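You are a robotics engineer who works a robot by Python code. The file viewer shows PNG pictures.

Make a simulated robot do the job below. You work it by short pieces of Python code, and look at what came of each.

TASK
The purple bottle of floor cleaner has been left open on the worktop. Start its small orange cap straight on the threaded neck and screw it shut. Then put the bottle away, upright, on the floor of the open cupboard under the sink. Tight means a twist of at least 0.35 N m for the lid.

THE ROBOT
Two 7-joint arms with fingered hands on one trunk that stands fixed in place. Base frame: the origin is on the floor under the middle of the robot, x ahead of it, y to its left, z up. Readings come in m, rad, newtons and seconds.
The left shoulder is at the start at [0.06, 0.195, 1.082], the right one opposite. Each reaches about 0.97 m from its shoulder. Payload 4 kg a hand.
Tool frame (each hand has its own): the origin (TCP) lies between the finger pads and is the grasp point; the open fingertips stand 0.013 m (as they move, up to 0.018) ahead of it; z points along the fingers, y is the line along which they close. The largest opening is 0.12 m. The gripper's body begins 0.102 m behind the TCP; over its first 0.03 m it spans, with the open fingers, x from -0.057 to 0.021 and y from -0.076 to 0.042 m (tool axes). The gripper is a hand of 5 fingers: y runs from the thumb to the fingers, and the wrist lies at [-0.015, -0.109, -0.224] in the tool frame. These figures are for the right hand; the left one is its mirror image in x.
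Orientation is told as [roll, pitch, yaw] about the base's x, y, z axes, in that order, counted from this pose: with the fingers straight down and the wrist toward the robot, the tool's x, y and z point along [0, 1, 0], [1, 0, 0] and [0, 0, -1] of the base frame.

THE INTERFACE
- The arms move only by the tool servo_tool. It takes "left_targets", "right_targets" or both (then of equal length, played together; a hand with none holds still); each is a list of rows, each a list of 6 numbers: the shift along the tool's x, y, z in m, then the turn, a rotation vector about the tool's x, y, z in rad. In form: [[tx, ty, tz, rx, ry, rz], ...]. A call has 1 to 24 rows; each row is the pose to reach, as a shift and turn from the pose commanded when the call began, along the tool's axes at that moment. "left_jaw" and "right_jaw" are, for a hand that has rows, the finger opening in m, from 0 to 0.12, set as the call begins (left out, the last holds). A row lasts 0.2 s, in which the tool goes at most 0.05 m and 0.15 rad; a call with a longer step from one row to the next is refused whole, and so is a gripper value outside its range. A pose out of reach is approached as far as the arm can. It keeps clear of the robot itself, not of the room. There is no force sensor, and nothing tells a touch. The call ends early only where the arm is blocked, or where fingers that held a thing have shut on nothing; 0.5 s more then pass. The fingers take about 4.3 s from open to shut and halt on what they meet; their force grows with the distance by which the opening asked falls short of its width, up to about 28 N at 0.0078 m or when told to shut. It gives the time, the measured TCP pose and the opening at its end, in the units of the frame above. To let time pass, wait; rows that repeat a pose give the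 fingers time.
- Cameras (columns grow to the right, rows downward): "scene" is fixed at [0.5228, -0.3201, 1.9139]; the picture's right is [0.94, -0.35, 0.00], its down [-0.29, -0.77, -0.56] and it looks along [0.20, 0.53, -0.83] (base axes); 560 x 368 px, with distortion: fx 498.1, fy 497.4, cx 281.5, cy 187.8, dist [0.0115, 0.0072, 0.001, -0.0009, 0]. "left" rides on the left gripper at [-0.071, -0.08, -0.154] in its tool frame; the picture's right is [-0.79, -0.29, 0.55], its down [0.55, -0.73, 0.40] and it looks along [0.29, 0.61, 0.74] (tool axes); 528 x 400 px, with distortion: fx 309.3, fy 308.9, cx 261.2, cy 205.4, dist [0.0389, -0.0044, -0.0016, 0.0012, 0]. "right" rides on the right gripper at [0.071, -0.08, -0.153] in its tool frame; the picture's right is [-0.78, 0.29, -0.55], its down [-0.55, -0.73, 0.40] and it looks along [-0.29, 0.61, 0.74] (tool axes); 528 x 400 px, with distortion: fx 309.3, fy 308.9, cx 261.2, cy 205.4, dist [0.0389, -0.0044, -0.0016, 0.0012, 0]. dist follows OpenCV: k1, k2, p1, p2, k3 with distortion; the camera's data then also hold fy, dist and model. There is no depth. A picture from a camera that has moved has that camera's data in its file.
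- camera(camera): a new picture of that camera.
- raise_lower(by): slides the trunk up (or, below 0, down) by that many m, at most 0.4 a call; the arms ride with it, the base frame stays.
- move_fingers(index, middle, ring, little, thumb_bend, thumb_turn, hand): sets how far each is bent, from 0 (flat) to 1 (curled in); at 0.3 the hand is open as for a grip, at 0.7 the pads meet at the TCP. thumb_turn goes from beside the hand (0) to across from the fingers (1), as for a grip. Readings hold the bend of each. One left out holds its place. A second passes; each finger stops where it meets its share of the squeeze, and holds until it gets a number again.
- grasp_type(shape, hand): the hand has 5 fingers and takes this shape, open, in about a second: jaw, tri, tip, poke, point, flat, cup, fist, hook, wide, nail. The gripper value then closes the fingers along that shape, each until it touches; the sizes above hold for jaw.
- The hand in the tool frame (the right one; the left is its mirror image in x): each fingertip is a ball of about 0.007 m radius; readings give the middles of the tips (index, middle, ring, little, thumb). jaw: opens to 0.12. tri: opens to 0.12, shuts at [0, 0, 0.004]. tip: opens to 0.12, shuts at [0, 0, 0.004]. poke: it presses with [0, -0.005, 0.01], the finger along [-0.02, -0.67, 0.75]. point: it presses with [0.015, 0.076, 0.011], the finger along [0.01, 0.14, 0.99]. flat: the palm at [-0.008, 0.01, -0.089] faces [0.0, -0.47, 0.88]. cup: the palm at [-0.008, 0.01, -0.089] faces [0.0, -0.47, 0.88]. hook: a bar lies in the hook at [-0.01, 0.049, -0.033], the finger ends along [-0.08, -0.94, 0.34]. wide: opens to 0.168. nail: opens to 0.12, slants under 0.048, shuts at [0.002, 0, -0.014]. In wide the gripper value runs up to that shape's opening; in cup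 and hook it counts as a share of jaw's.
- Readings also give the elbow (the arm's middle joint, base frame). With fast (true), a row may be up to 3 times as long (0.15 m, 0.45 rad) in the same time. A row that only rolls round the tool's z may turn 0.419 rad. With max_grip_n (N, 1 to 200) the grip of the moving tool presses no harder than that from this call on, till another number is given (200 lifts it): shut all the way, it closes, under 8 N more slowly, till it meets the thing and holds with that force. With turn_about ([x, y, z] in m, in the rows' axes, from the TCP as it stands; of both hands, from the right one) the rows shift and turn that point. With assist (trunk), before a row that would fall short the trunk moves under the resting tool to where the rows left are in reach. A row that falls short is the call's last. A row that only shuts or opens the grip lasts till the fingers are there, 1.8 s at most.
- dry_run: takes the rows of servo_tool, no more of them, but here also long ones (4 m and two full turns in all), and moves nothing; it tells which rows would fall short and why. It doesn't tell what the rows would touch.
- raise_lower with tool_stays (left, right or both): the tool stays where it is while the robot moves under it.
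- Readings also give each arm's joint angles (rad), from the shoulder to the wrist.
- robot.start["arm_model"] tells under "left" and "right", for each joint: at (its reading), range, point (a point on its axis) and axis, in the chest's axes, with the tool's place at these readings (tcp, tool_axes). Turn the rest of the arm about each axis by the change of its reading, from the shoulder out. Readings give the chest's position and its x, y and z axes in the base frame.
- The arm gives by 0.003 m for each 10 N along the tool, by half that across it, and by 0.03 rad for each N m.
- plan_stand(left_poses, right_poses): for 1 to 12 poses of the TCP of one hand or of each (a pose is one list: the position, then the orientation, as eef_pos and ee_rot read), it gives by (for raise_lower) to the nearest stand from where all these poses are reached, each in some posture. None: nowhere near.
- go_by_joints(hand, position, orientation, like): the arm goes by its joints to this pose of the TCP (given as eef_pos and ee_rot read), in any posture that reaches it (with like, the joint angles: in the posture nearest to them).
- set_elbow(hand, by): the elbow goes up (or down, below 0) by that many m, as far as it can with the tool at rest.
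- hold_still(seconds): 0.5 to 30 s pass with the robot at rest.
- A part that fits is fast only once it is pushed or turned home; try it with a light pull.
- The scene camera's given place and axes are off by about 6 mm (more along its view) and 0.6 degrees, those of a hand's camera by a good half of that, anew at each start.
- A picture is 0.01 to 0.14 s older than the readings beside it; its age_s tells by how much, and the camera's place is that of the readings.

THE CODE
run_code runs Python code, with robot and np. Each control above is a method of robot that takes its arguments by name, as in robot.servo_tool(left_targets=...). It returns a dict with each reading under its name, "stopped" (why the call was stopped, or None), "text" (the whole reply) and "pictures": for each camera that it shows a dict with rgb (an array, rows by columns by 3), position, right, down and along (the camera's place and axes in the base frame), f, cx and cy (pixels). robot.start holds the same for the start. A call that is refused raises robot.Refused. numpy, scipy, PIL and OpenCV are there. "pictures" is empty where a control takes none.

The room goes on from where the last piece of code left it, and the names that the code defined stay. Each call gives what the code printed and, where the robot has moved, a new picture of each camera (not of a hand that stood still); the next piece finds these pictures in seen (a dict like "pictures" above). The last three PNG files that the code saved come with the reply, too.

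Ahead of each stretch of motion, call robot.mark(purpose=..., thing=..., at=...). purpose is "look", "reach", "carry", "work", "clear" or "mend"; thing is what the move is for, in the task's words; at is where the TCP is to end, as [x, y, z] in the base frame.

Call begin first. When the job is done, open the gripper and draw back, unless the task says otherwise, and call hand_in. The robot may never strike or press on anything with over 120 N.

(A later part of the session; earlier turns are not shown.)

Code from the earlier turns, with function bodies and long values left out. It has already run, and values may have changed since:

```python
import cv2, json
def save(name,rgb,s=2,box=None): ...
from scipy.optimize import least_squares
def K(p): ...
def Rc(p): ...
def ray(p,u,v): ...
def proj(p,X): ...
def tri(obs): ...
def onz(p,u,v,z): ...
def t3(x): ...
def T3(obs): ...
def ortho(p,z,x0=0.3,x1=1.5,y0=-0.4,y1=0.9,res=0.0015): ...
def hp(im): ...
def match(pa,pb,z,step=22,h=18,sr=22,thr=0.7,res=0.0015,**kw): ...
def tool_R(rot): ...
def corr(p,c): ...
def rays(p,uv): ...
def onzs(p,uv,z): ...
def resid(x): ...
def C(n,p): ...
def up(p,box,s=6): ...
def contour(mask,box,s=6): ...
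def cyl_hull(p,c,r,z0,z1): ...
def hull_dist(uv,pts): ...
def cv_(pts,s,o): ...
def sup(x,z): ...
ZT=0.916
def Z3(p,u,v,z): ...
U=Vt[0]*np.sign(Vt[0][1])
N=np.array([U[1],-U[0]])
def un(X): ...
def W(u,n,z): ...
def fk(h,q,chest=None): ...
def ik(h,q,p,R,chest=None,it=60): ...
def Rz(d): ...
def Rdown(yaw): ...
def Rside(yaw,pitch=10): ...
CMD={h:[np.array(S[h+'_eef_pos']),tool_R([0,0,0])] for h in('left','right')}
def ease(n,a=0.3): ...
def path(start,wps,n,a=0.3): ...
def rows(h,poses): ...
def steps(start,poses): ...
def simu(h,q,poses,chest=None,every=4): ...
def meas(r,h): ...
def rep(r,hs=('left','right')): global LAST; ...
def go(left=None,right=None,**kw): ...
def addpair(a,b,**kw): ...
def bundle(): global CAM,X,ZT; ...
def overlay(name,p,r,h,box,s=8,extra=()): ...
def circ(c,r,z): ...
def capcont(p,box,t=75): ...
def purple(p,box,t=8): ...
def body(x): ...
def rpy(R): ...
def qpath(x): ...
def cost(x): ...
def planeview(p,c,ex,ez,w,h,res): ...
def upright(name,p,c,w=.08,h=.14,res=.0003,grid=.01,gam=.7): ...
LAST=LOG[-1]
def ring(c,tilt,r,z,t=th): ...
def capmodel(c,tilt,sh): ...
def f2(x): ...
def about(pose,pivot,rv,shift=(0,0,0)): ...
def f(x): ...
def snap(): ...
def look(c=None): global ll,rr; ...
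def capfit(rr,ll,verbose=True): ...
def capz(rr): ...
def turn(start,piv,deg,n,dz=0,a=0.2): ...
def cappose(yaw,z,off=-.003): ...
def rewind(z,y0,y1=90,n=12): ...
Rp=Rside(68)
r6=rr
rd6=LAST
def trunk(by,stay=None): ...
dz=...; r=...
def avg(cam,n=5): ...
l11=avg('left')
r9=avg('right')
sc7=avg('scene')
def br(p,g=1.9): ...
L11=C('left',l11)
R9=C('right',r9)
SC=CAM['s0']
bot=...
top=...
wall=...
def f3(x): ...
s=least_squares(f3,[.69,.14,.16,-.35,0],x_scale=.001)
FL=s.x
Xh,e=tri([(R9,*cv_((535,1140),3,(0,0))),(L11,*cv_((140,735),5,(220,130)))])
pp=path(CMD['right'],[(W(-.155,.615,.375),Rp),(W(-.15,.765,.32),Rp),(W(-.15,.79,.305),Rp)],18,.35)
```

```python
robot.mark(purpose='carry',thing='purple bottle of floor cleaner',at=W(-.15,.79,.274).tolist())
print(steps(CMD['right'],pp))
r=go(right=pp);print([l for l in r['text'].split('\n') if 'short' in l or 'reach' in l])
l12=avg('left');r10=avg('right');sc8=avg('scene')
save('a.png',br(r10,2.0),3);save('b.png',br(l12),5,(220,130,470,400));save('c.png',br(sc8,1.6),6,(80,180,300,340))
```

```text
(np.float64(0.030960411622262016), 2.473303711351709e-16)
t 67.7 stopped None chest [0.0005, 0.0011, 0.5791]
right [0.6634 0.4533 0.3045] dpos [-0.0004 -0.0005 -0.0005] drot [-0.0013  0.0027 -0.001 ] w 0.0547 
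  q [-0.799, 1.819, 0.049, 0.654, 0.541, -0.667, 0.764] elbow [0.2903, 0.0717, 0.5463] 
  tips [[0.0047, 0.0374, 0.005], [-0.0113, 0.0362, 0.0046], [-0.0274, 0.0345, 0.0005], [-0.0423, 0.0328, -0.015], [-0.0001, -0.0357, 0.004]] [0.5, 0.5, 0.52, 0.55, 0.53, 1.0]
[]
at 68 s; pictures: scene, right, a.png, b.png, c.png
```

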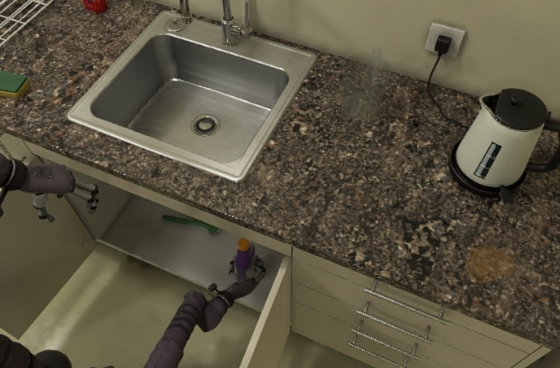

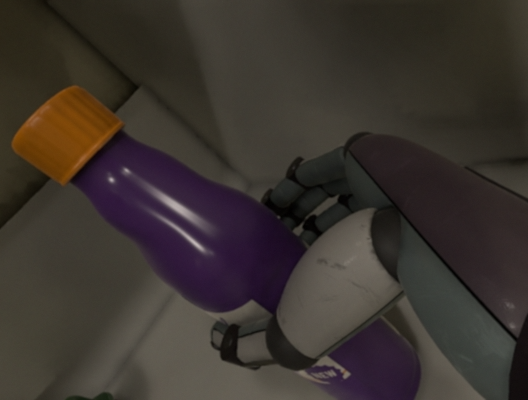

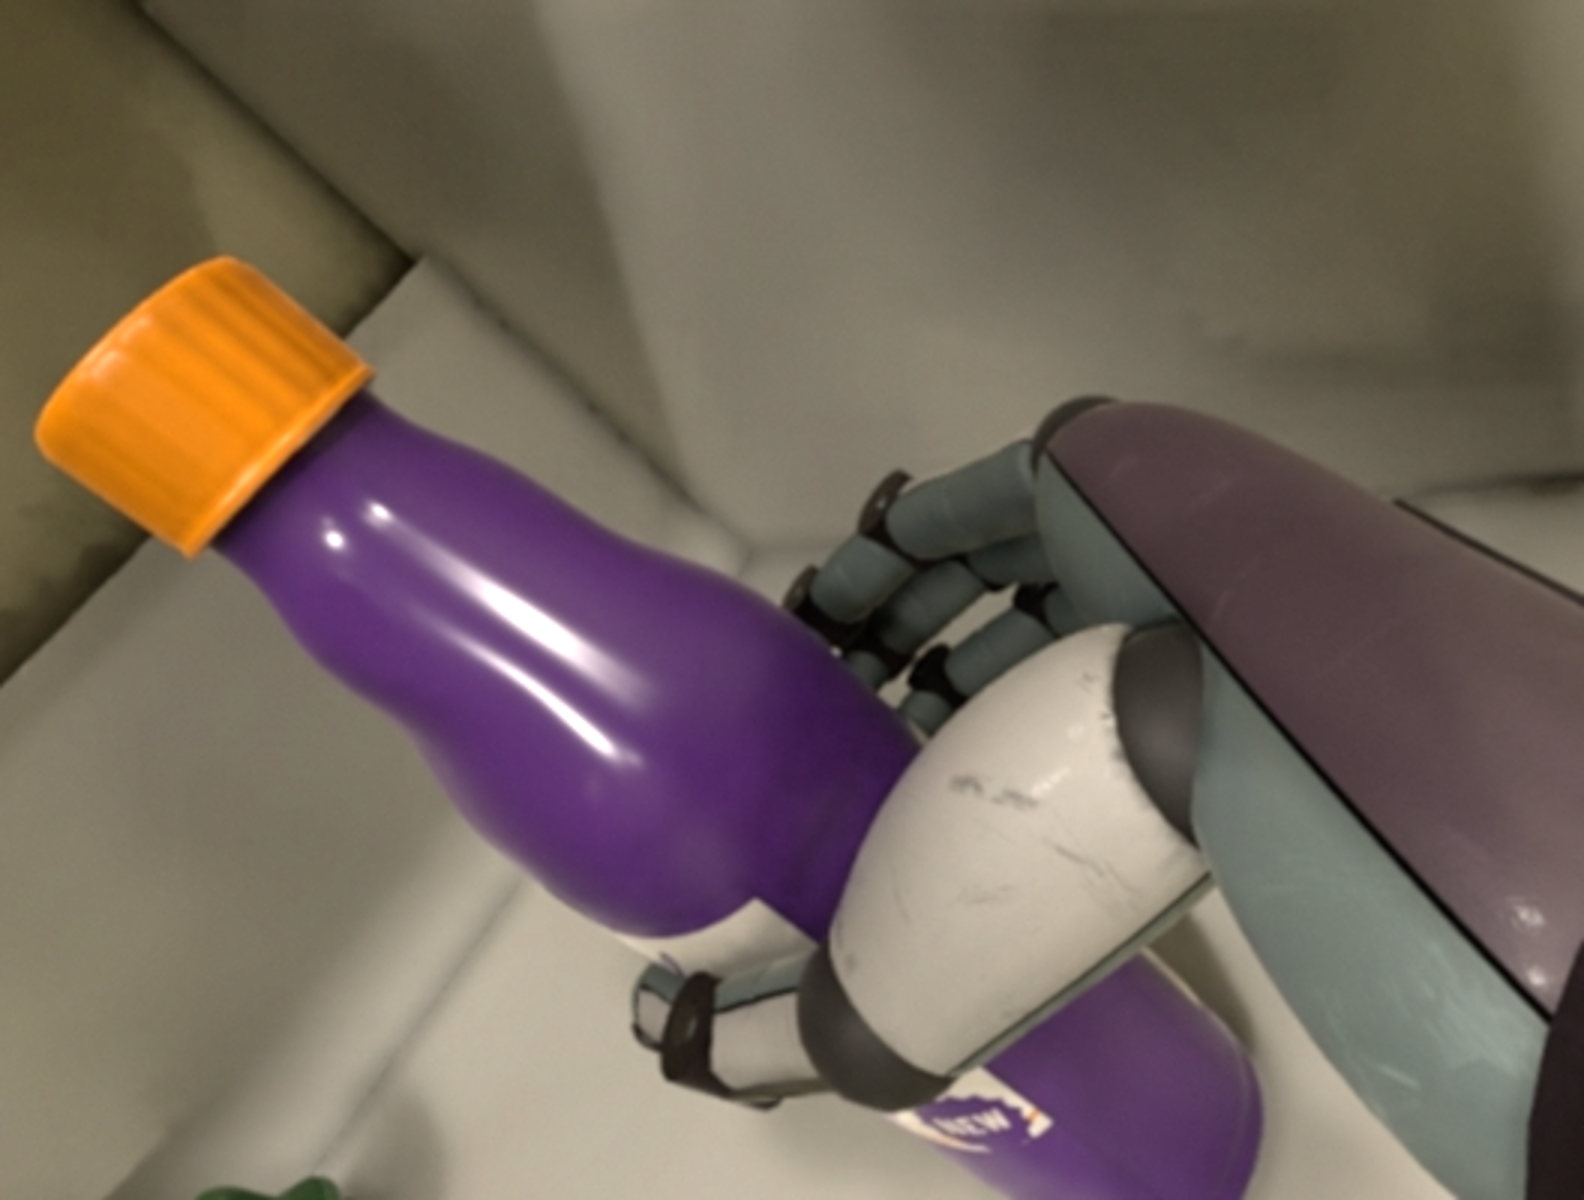

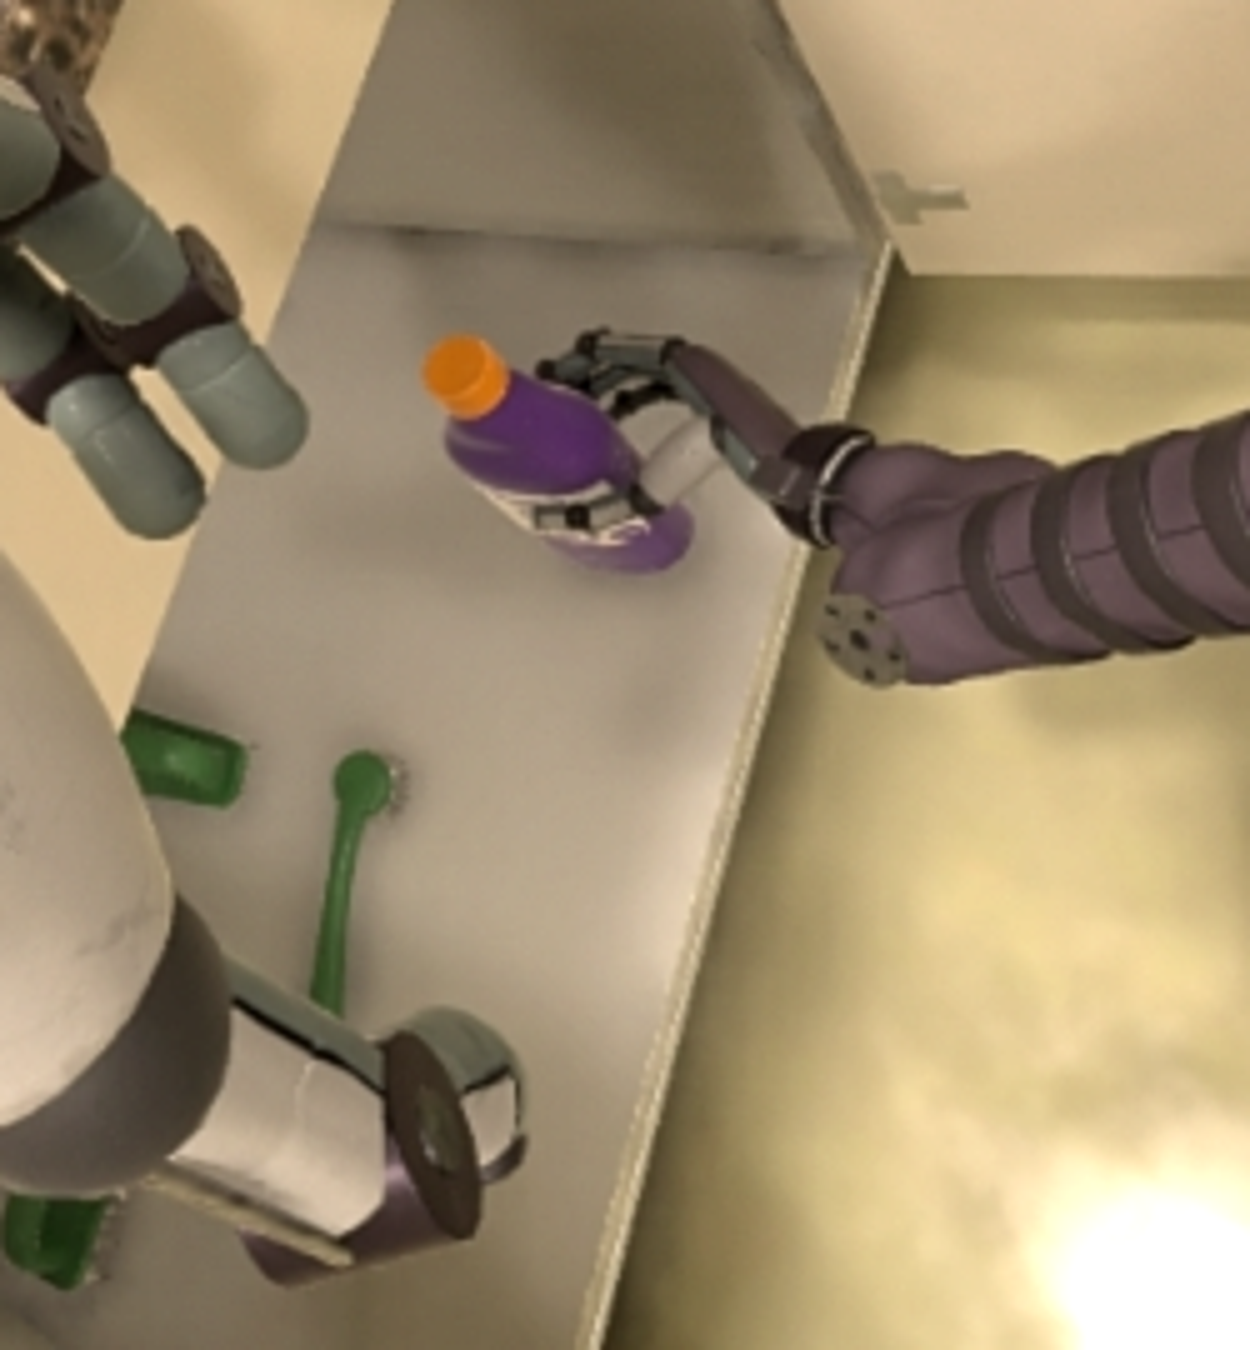

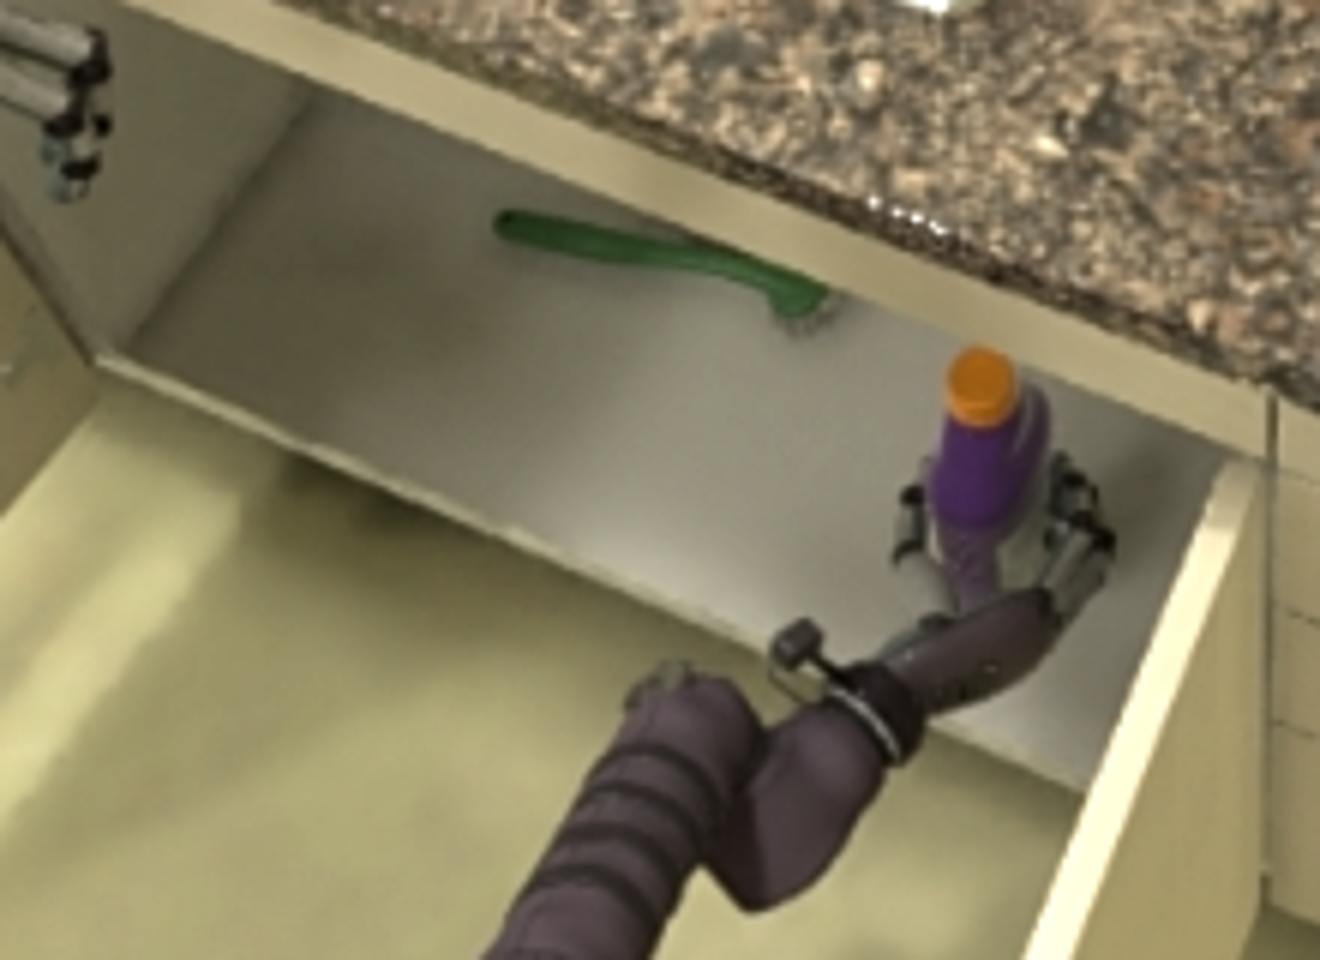

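```python
R10=C('right',r10);L12=C('left',l12)
wall2=wall+[(R10,cv_([(1420,492),(1500,487),(1575,483),(790,549)],3,(0,0))),(L12,cv_([(410,230),(570,239),(790,250)],5,(220,130)))]
for z in (.14,.15,.16): print(z,[np.round(onzs(p,c,z)[:,:2]@U,4).tolist() for p,c in wall2])
wall_=wall;wall=wall2
s=least_squares(f3,FL,x_scale=.001,loss='soft_l1',f_scale=2);print(s.x,np.round(s.fun,1));wall=wall_
for z in (.14,.15,.16): print(z,onzs(R10,cv_([(500,905),(395,1058),(330,1148)],3,(0,0)),z)[:,:2]@N,onzs(R9,cv_([(620,965),(540,1082)],3,(0,0)),z)[:,:2]@N)
```

```text
0.14 [[-0.3686, -0.3696, -0.366], [-0.3692, -0.3704], [-0.3706, -0.3722], [-0.3614, -0.3659], [-0.3629, -0.3616], [-0.3873, -0.386, -0.3847, -0.3896], [-0.3693, -0.3712, -0.3741]]
0.15 [[-0.3638, -0.3648, -0.3612], [-0.3655, -0.3667], [-0.3664, -0.3681], [-0.3596, -0.364], [-0.3622, -0.3609], [-0.3775, -0.3763, -0.375, -0.3797], [-0.3645, -0.3663, -0.3693]]
0.16 [[-0.359, -0.36, -0.3565], [-0.3619, -0.3631], [-0.3622, -0.3639], [-0.3578, -0.3622], [-0.3614, -0.3602], [-0.3677, -0.3666, -0.3653, -0.3699], [-0.3597, -0.3615, -0.3644]]
[ 0.6875  0.1375  0.1668 -0.3594 -0.0019] [-0.6  0.1 -0.9 -0.8 -2.7  1.8  2.4  3.8 -0.1  1.3  0.5  2.2  1.3  4.3
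  2.3 -2.8 -2.5 -1.5 -2.6 -5.5 -4.7 -2.3 -0.6  2.3  1.8  0.6  3.6  2.6
  6.1 -0.  -1.2 -0.  -1.7  2.8 -1.6 -1.5 -0.3 -1.7 -0.6  0.6 -3.8  2.9
  1.1 -1.7]
0.14 [1.2967 1.2913 1.2929] [1.2601 1.2673]
0.15 [1.2713 1.2661 1.2676] [1.2421 1.2492]
0.16 [1.2459 1.2409 1.2423] [1.2241 1.2311]
at 68 s; pictures: none, as the robot has not moved
```

```python
r=go(right=path(CMD['right'],[(W(-.15,.79,.283),Rp)],5,.4))
r11=avg('right',3);l13=avg('left',3)
save('a.png',np.concatenate([br(r10,2)[60:400,0:450],br(r11,2)[60:400,0:450]],0),2);save('b.png',br(l13),7,(280,170,420,290))
print(np.array(r11['position'])-r10['position'])
```

```text
t 69.1 stopped None chest [0.0001, 0.0008, 0.5794]
right [0.6653 0.4539 0.2895] dpos [0.0015 0.0001 0.0065] drot [ 0.002  -0.0051 -0.002 ] w 0.0541 
  q [-0.787, 1.892, 0.061, 0.555, 0.529, -0.648, 0.75] elbow [0.2839, 0.0722, 0.5248] 
  tips [[0.0059, 0.0372, 0.0049], [-0.0113, 0.0362, 0.0046], [-0.0271, 0.034, -0.0006], [-0.0423, 0.0328, -0.015], [0.0004, -0.036, 0.0037]] [0.5, 0.5, 0.52, 0.55, 0.53, 1.0]
[ 0.0011 -0.0008 -0.0178]
at 69 s; pictures: scene, right, a.png, b.png
```

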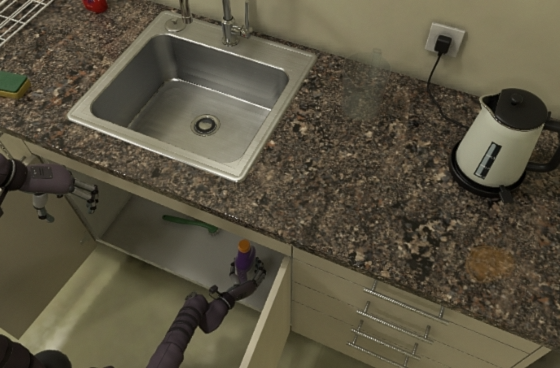

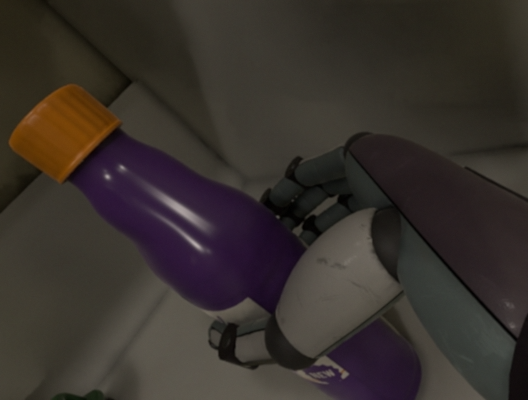

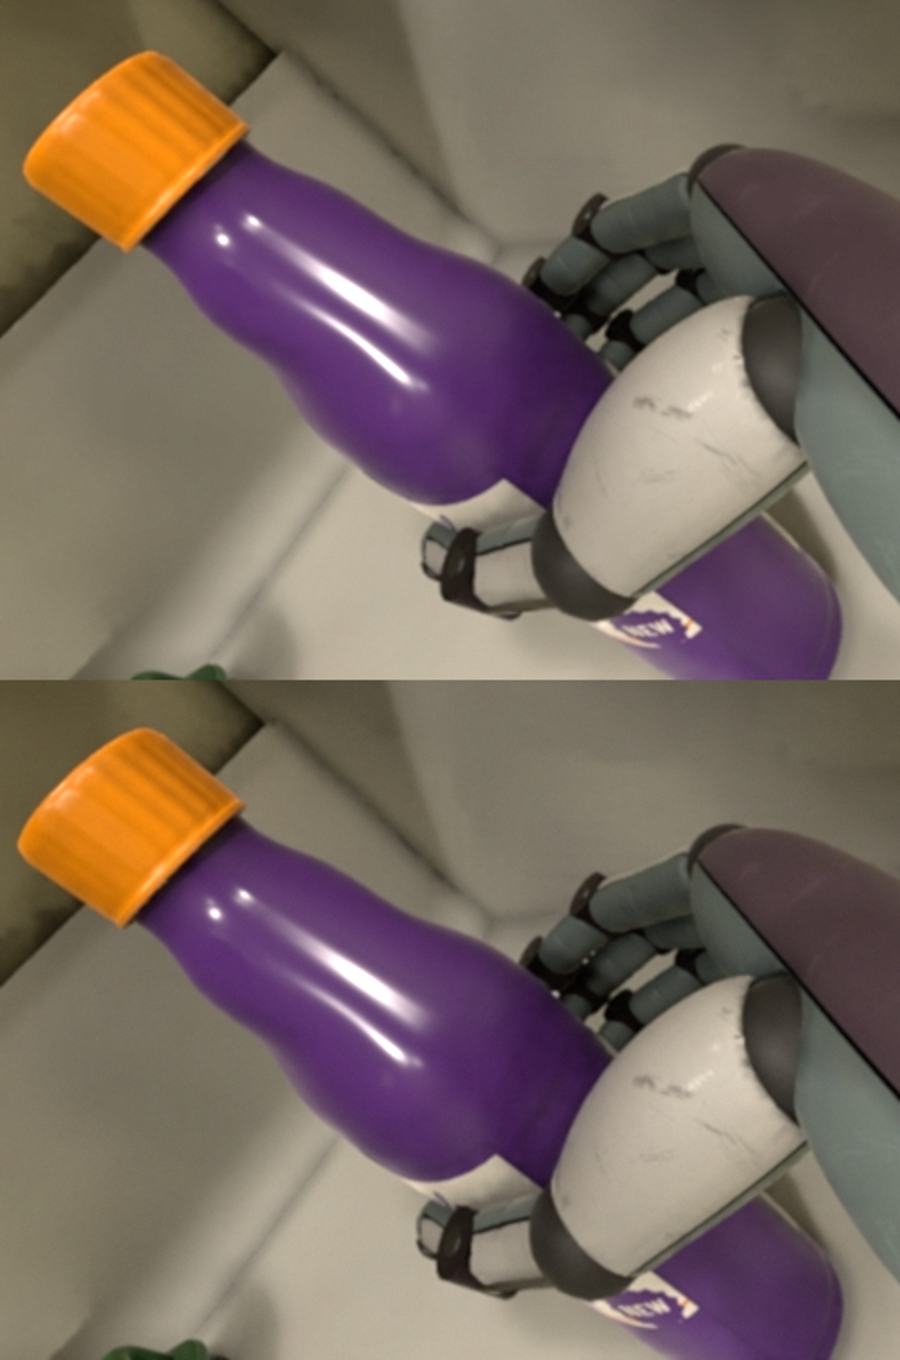

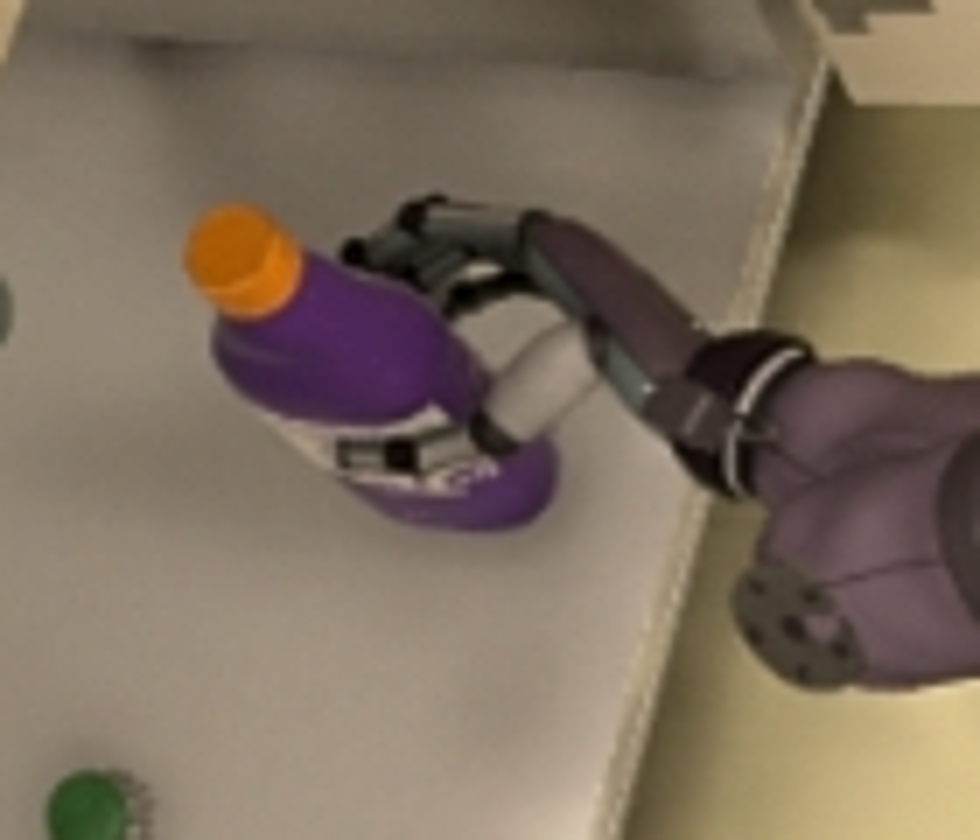

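```python
END=W(-.16,.56,.40)
robot.mark(purpose='clear',thing='purple bottle of floor cleaner',at=END.tolist())
g=(CMD['right'][0]+[0,0,.003],Rp)
r=go(right=[g]*2,right_jaw=0.12)
if r['right_width']<0.095: r=go(right=[g]*int(np.ceil((0.1-r['right_width'])/0.0056-2).clip(1,8)),right_jaw=0.12)
if r['right_width']>0.085:
    pb=path(CMD['right'],[(W(-.155,.69,.296),Rp),(END,Rp)],14,.45)
    r=go(right=pb)
l14=avg('left',3);r12=avg('right',3);sc9=avg('scene',3)
save('a.png',br(r12,2),2);save('b.png',br(l14),5,(220,130,470,400));save('c.png',br(sc9,1.3),3)
```

```text
t 70.2 stopped None chest [0.0003, 0.0009, 0.5791]
right [0.6633 0.4543 0.2853] dpos [-0.0005  0.0005 -0.0007] drot [ 0.0027  0.0021 -0.002 ] w 0.1166 
  q [-0.787, 1.89, 0.063, 0.56, 0.532, -0.646, 0.749] elbow [0.2839, 0.0722, 0.5248] 
  tips [[0.0069, 0.0658, 0.0053], [-0.0119, 0.0656, 0.0055], [-0.0272, 0.0651, 0.0012], [-0.0428, 0.0648, -0.017], [-0.0006, -0.0675, 0.0001]] [0.31, 0.31, 0.32, 0.33, 0.33, 0.97]
t 73.8 stopped None chest [0.0002, 0.0018, 0.5799]
right [0.507  0.2847 0.4005] dpos [-0.0016  0.0009  0.0005] drot [ 0.0009  0.0029 -0.002 ] w 0.1166 
  q [-0.949, 1.178, -0.042, 1.96, 0.461, -1.243, 1.185] elbow [0.2594, 0.0294, 0.767] 
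  tips [[0.0055, 0.0665, 0.0048], [-0.0113, 0.067, 0.0047], [-0.0282, 0.0671, 0.0], [-0.0426, 0.0689, -0.0188], [0.0004, -0.0674, 0.0009]] [0.3, 0.3, 0.3, 0.3, 0.26, 0.97]
at 74 s; pictures: scene, right, a.png, b.png, c.png
```

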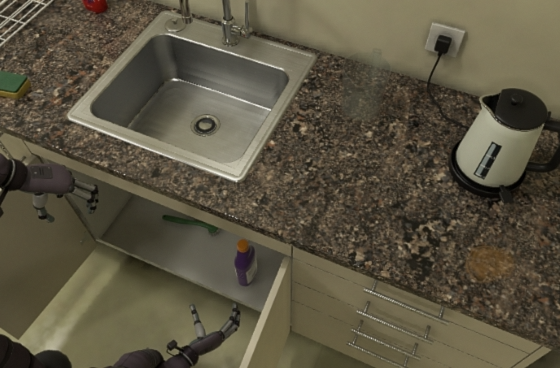

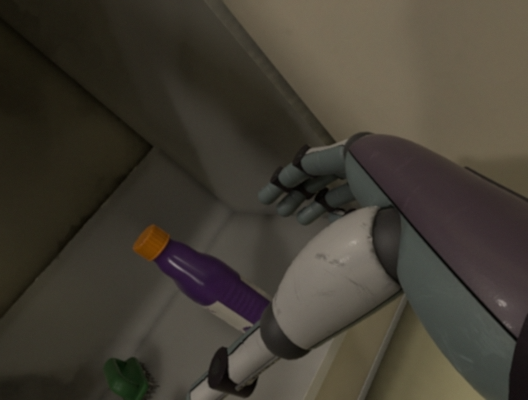

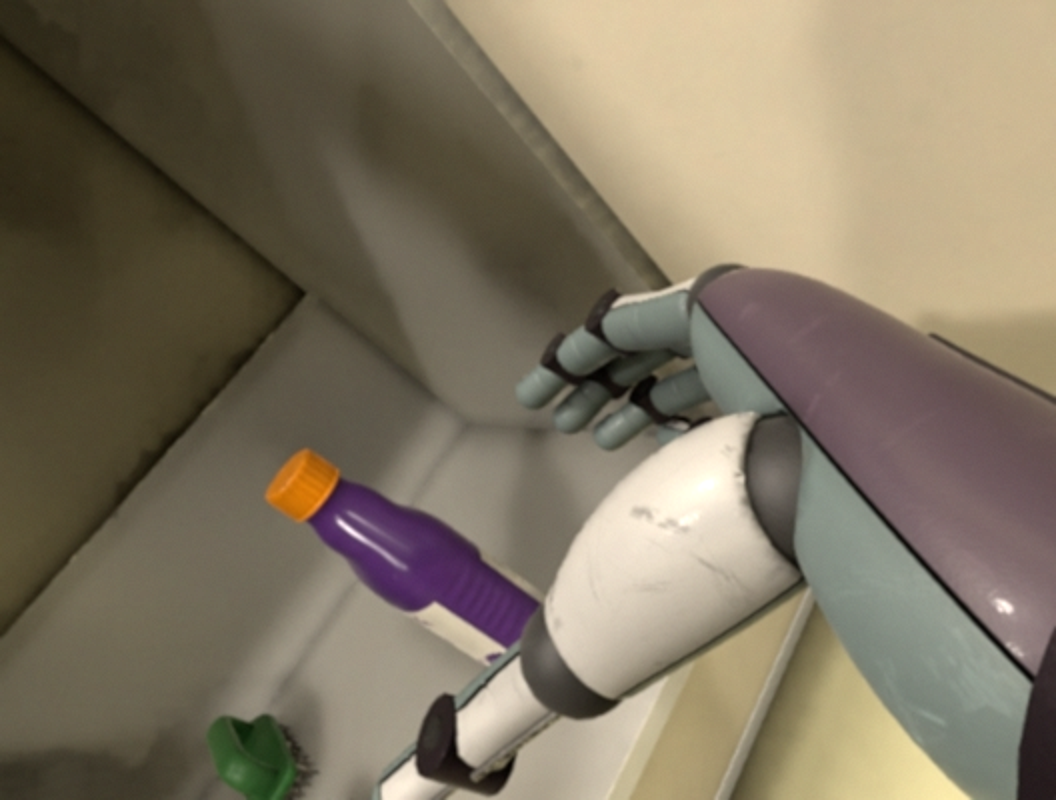

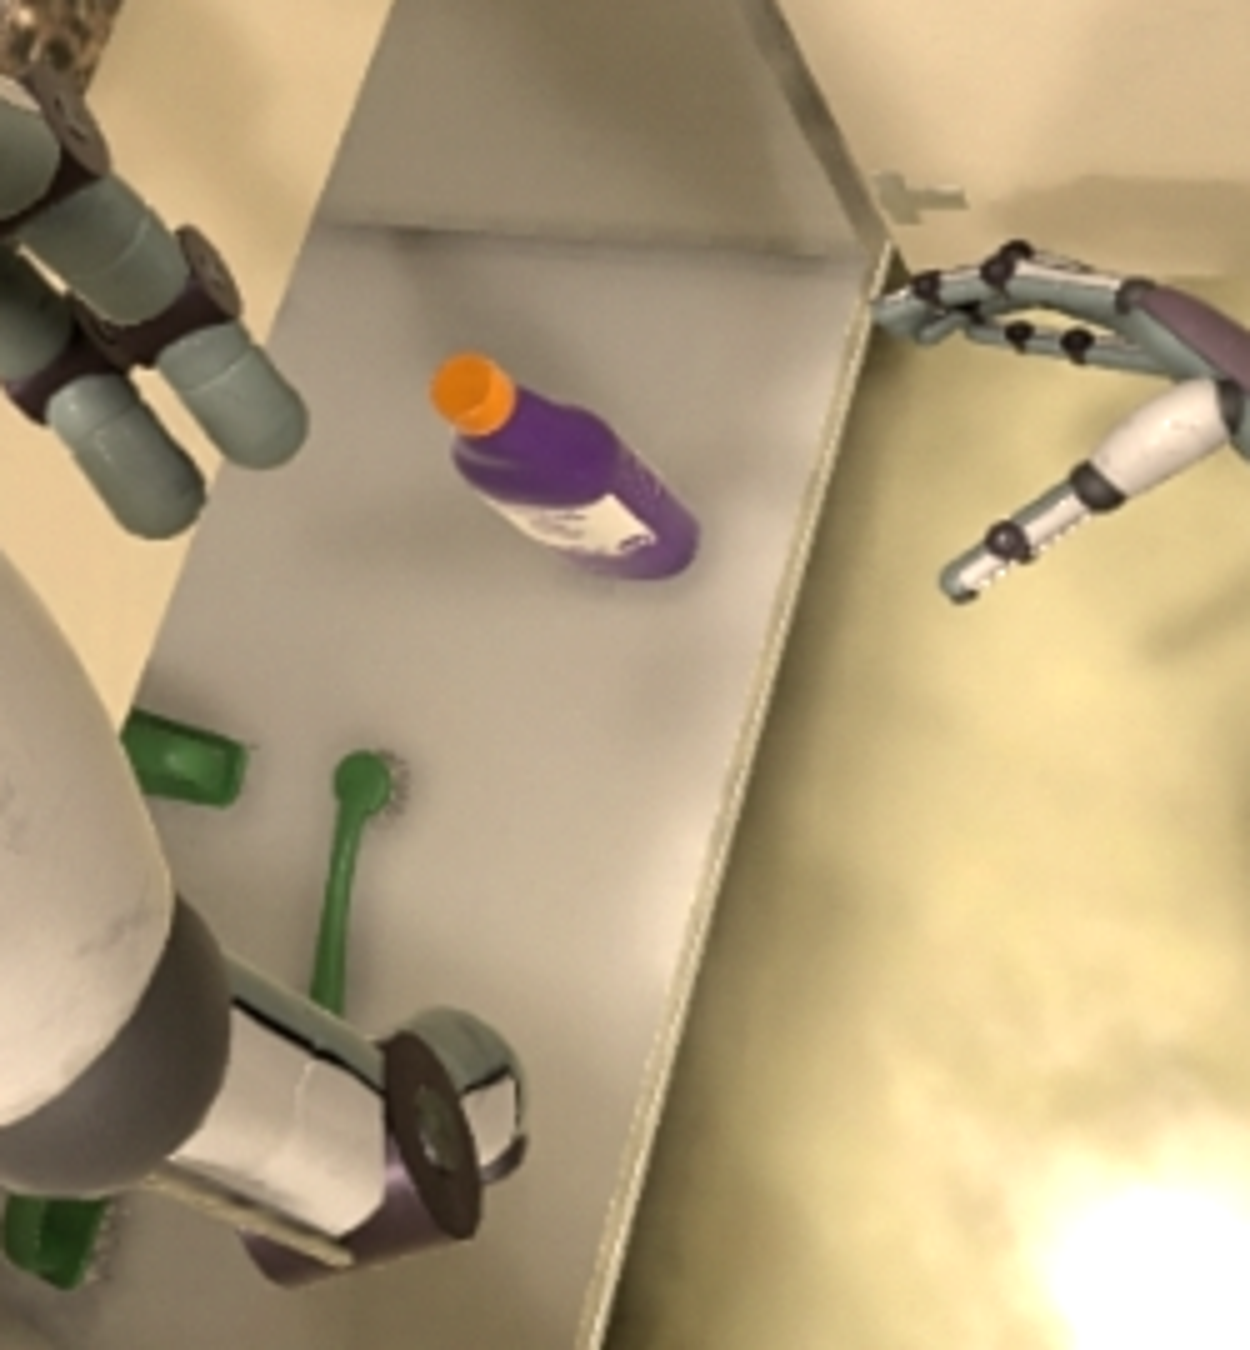

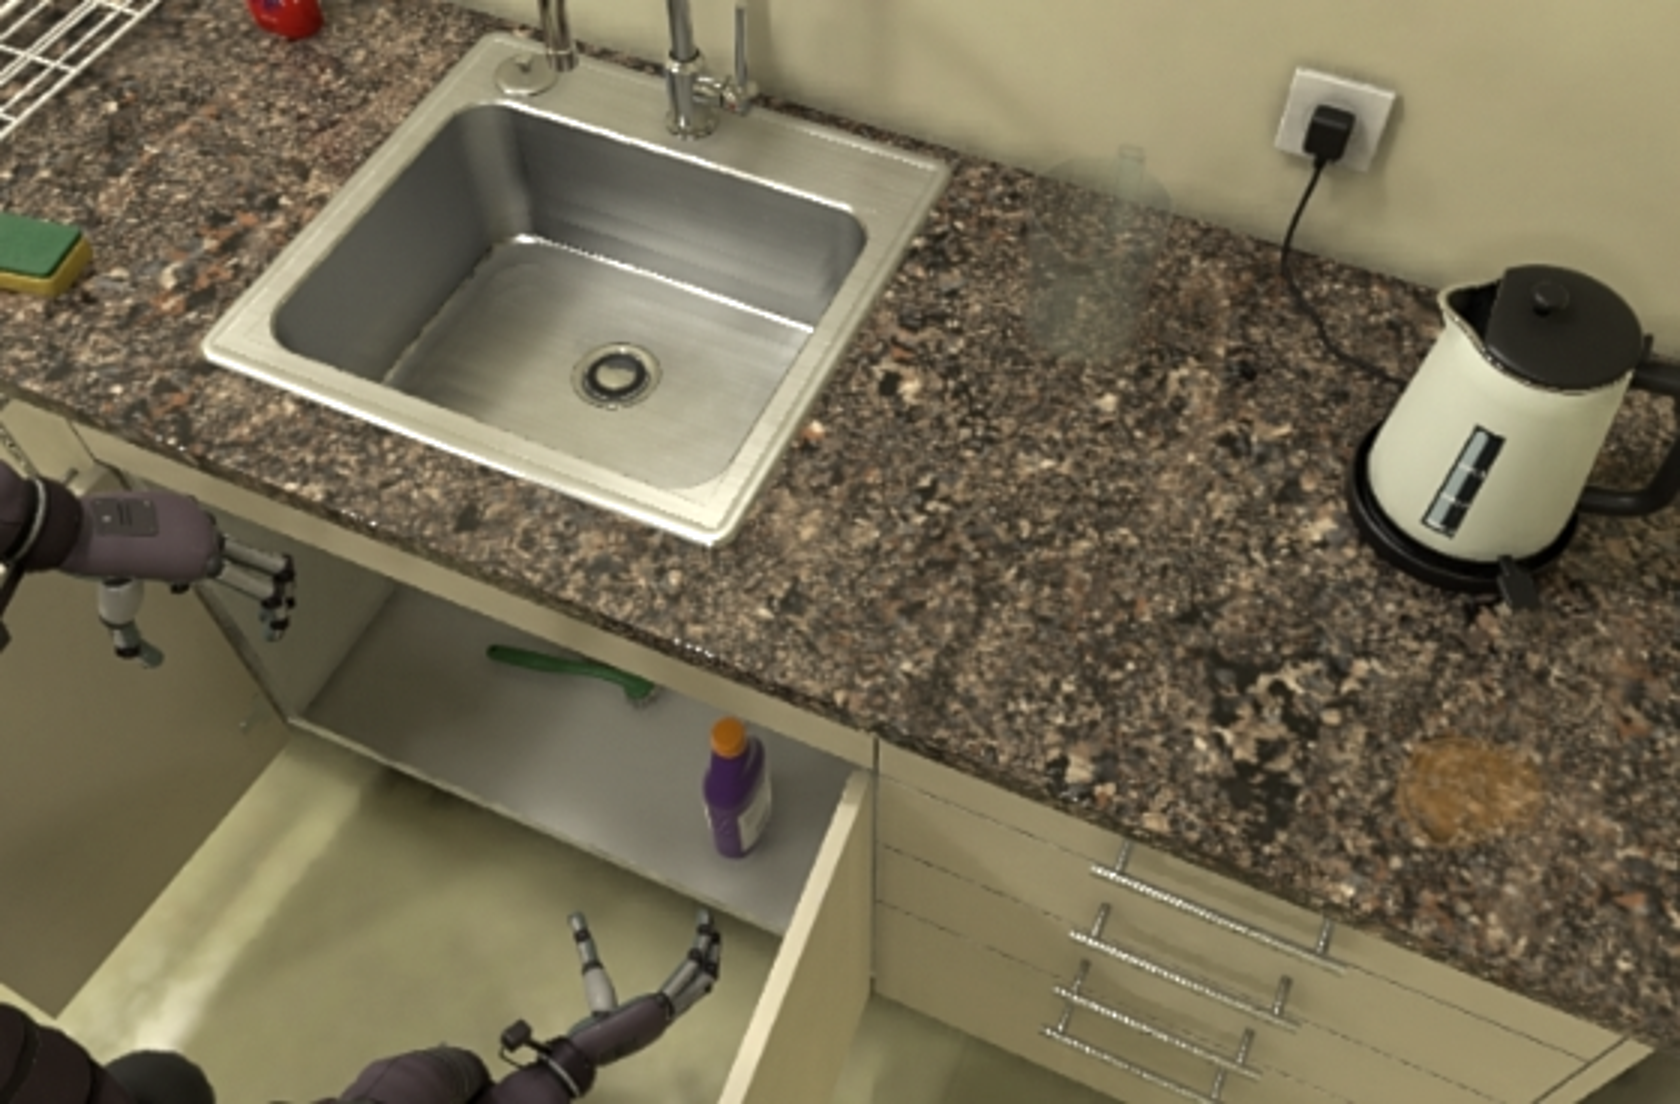

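Request:
hand_in()

```text
Handed in.
```

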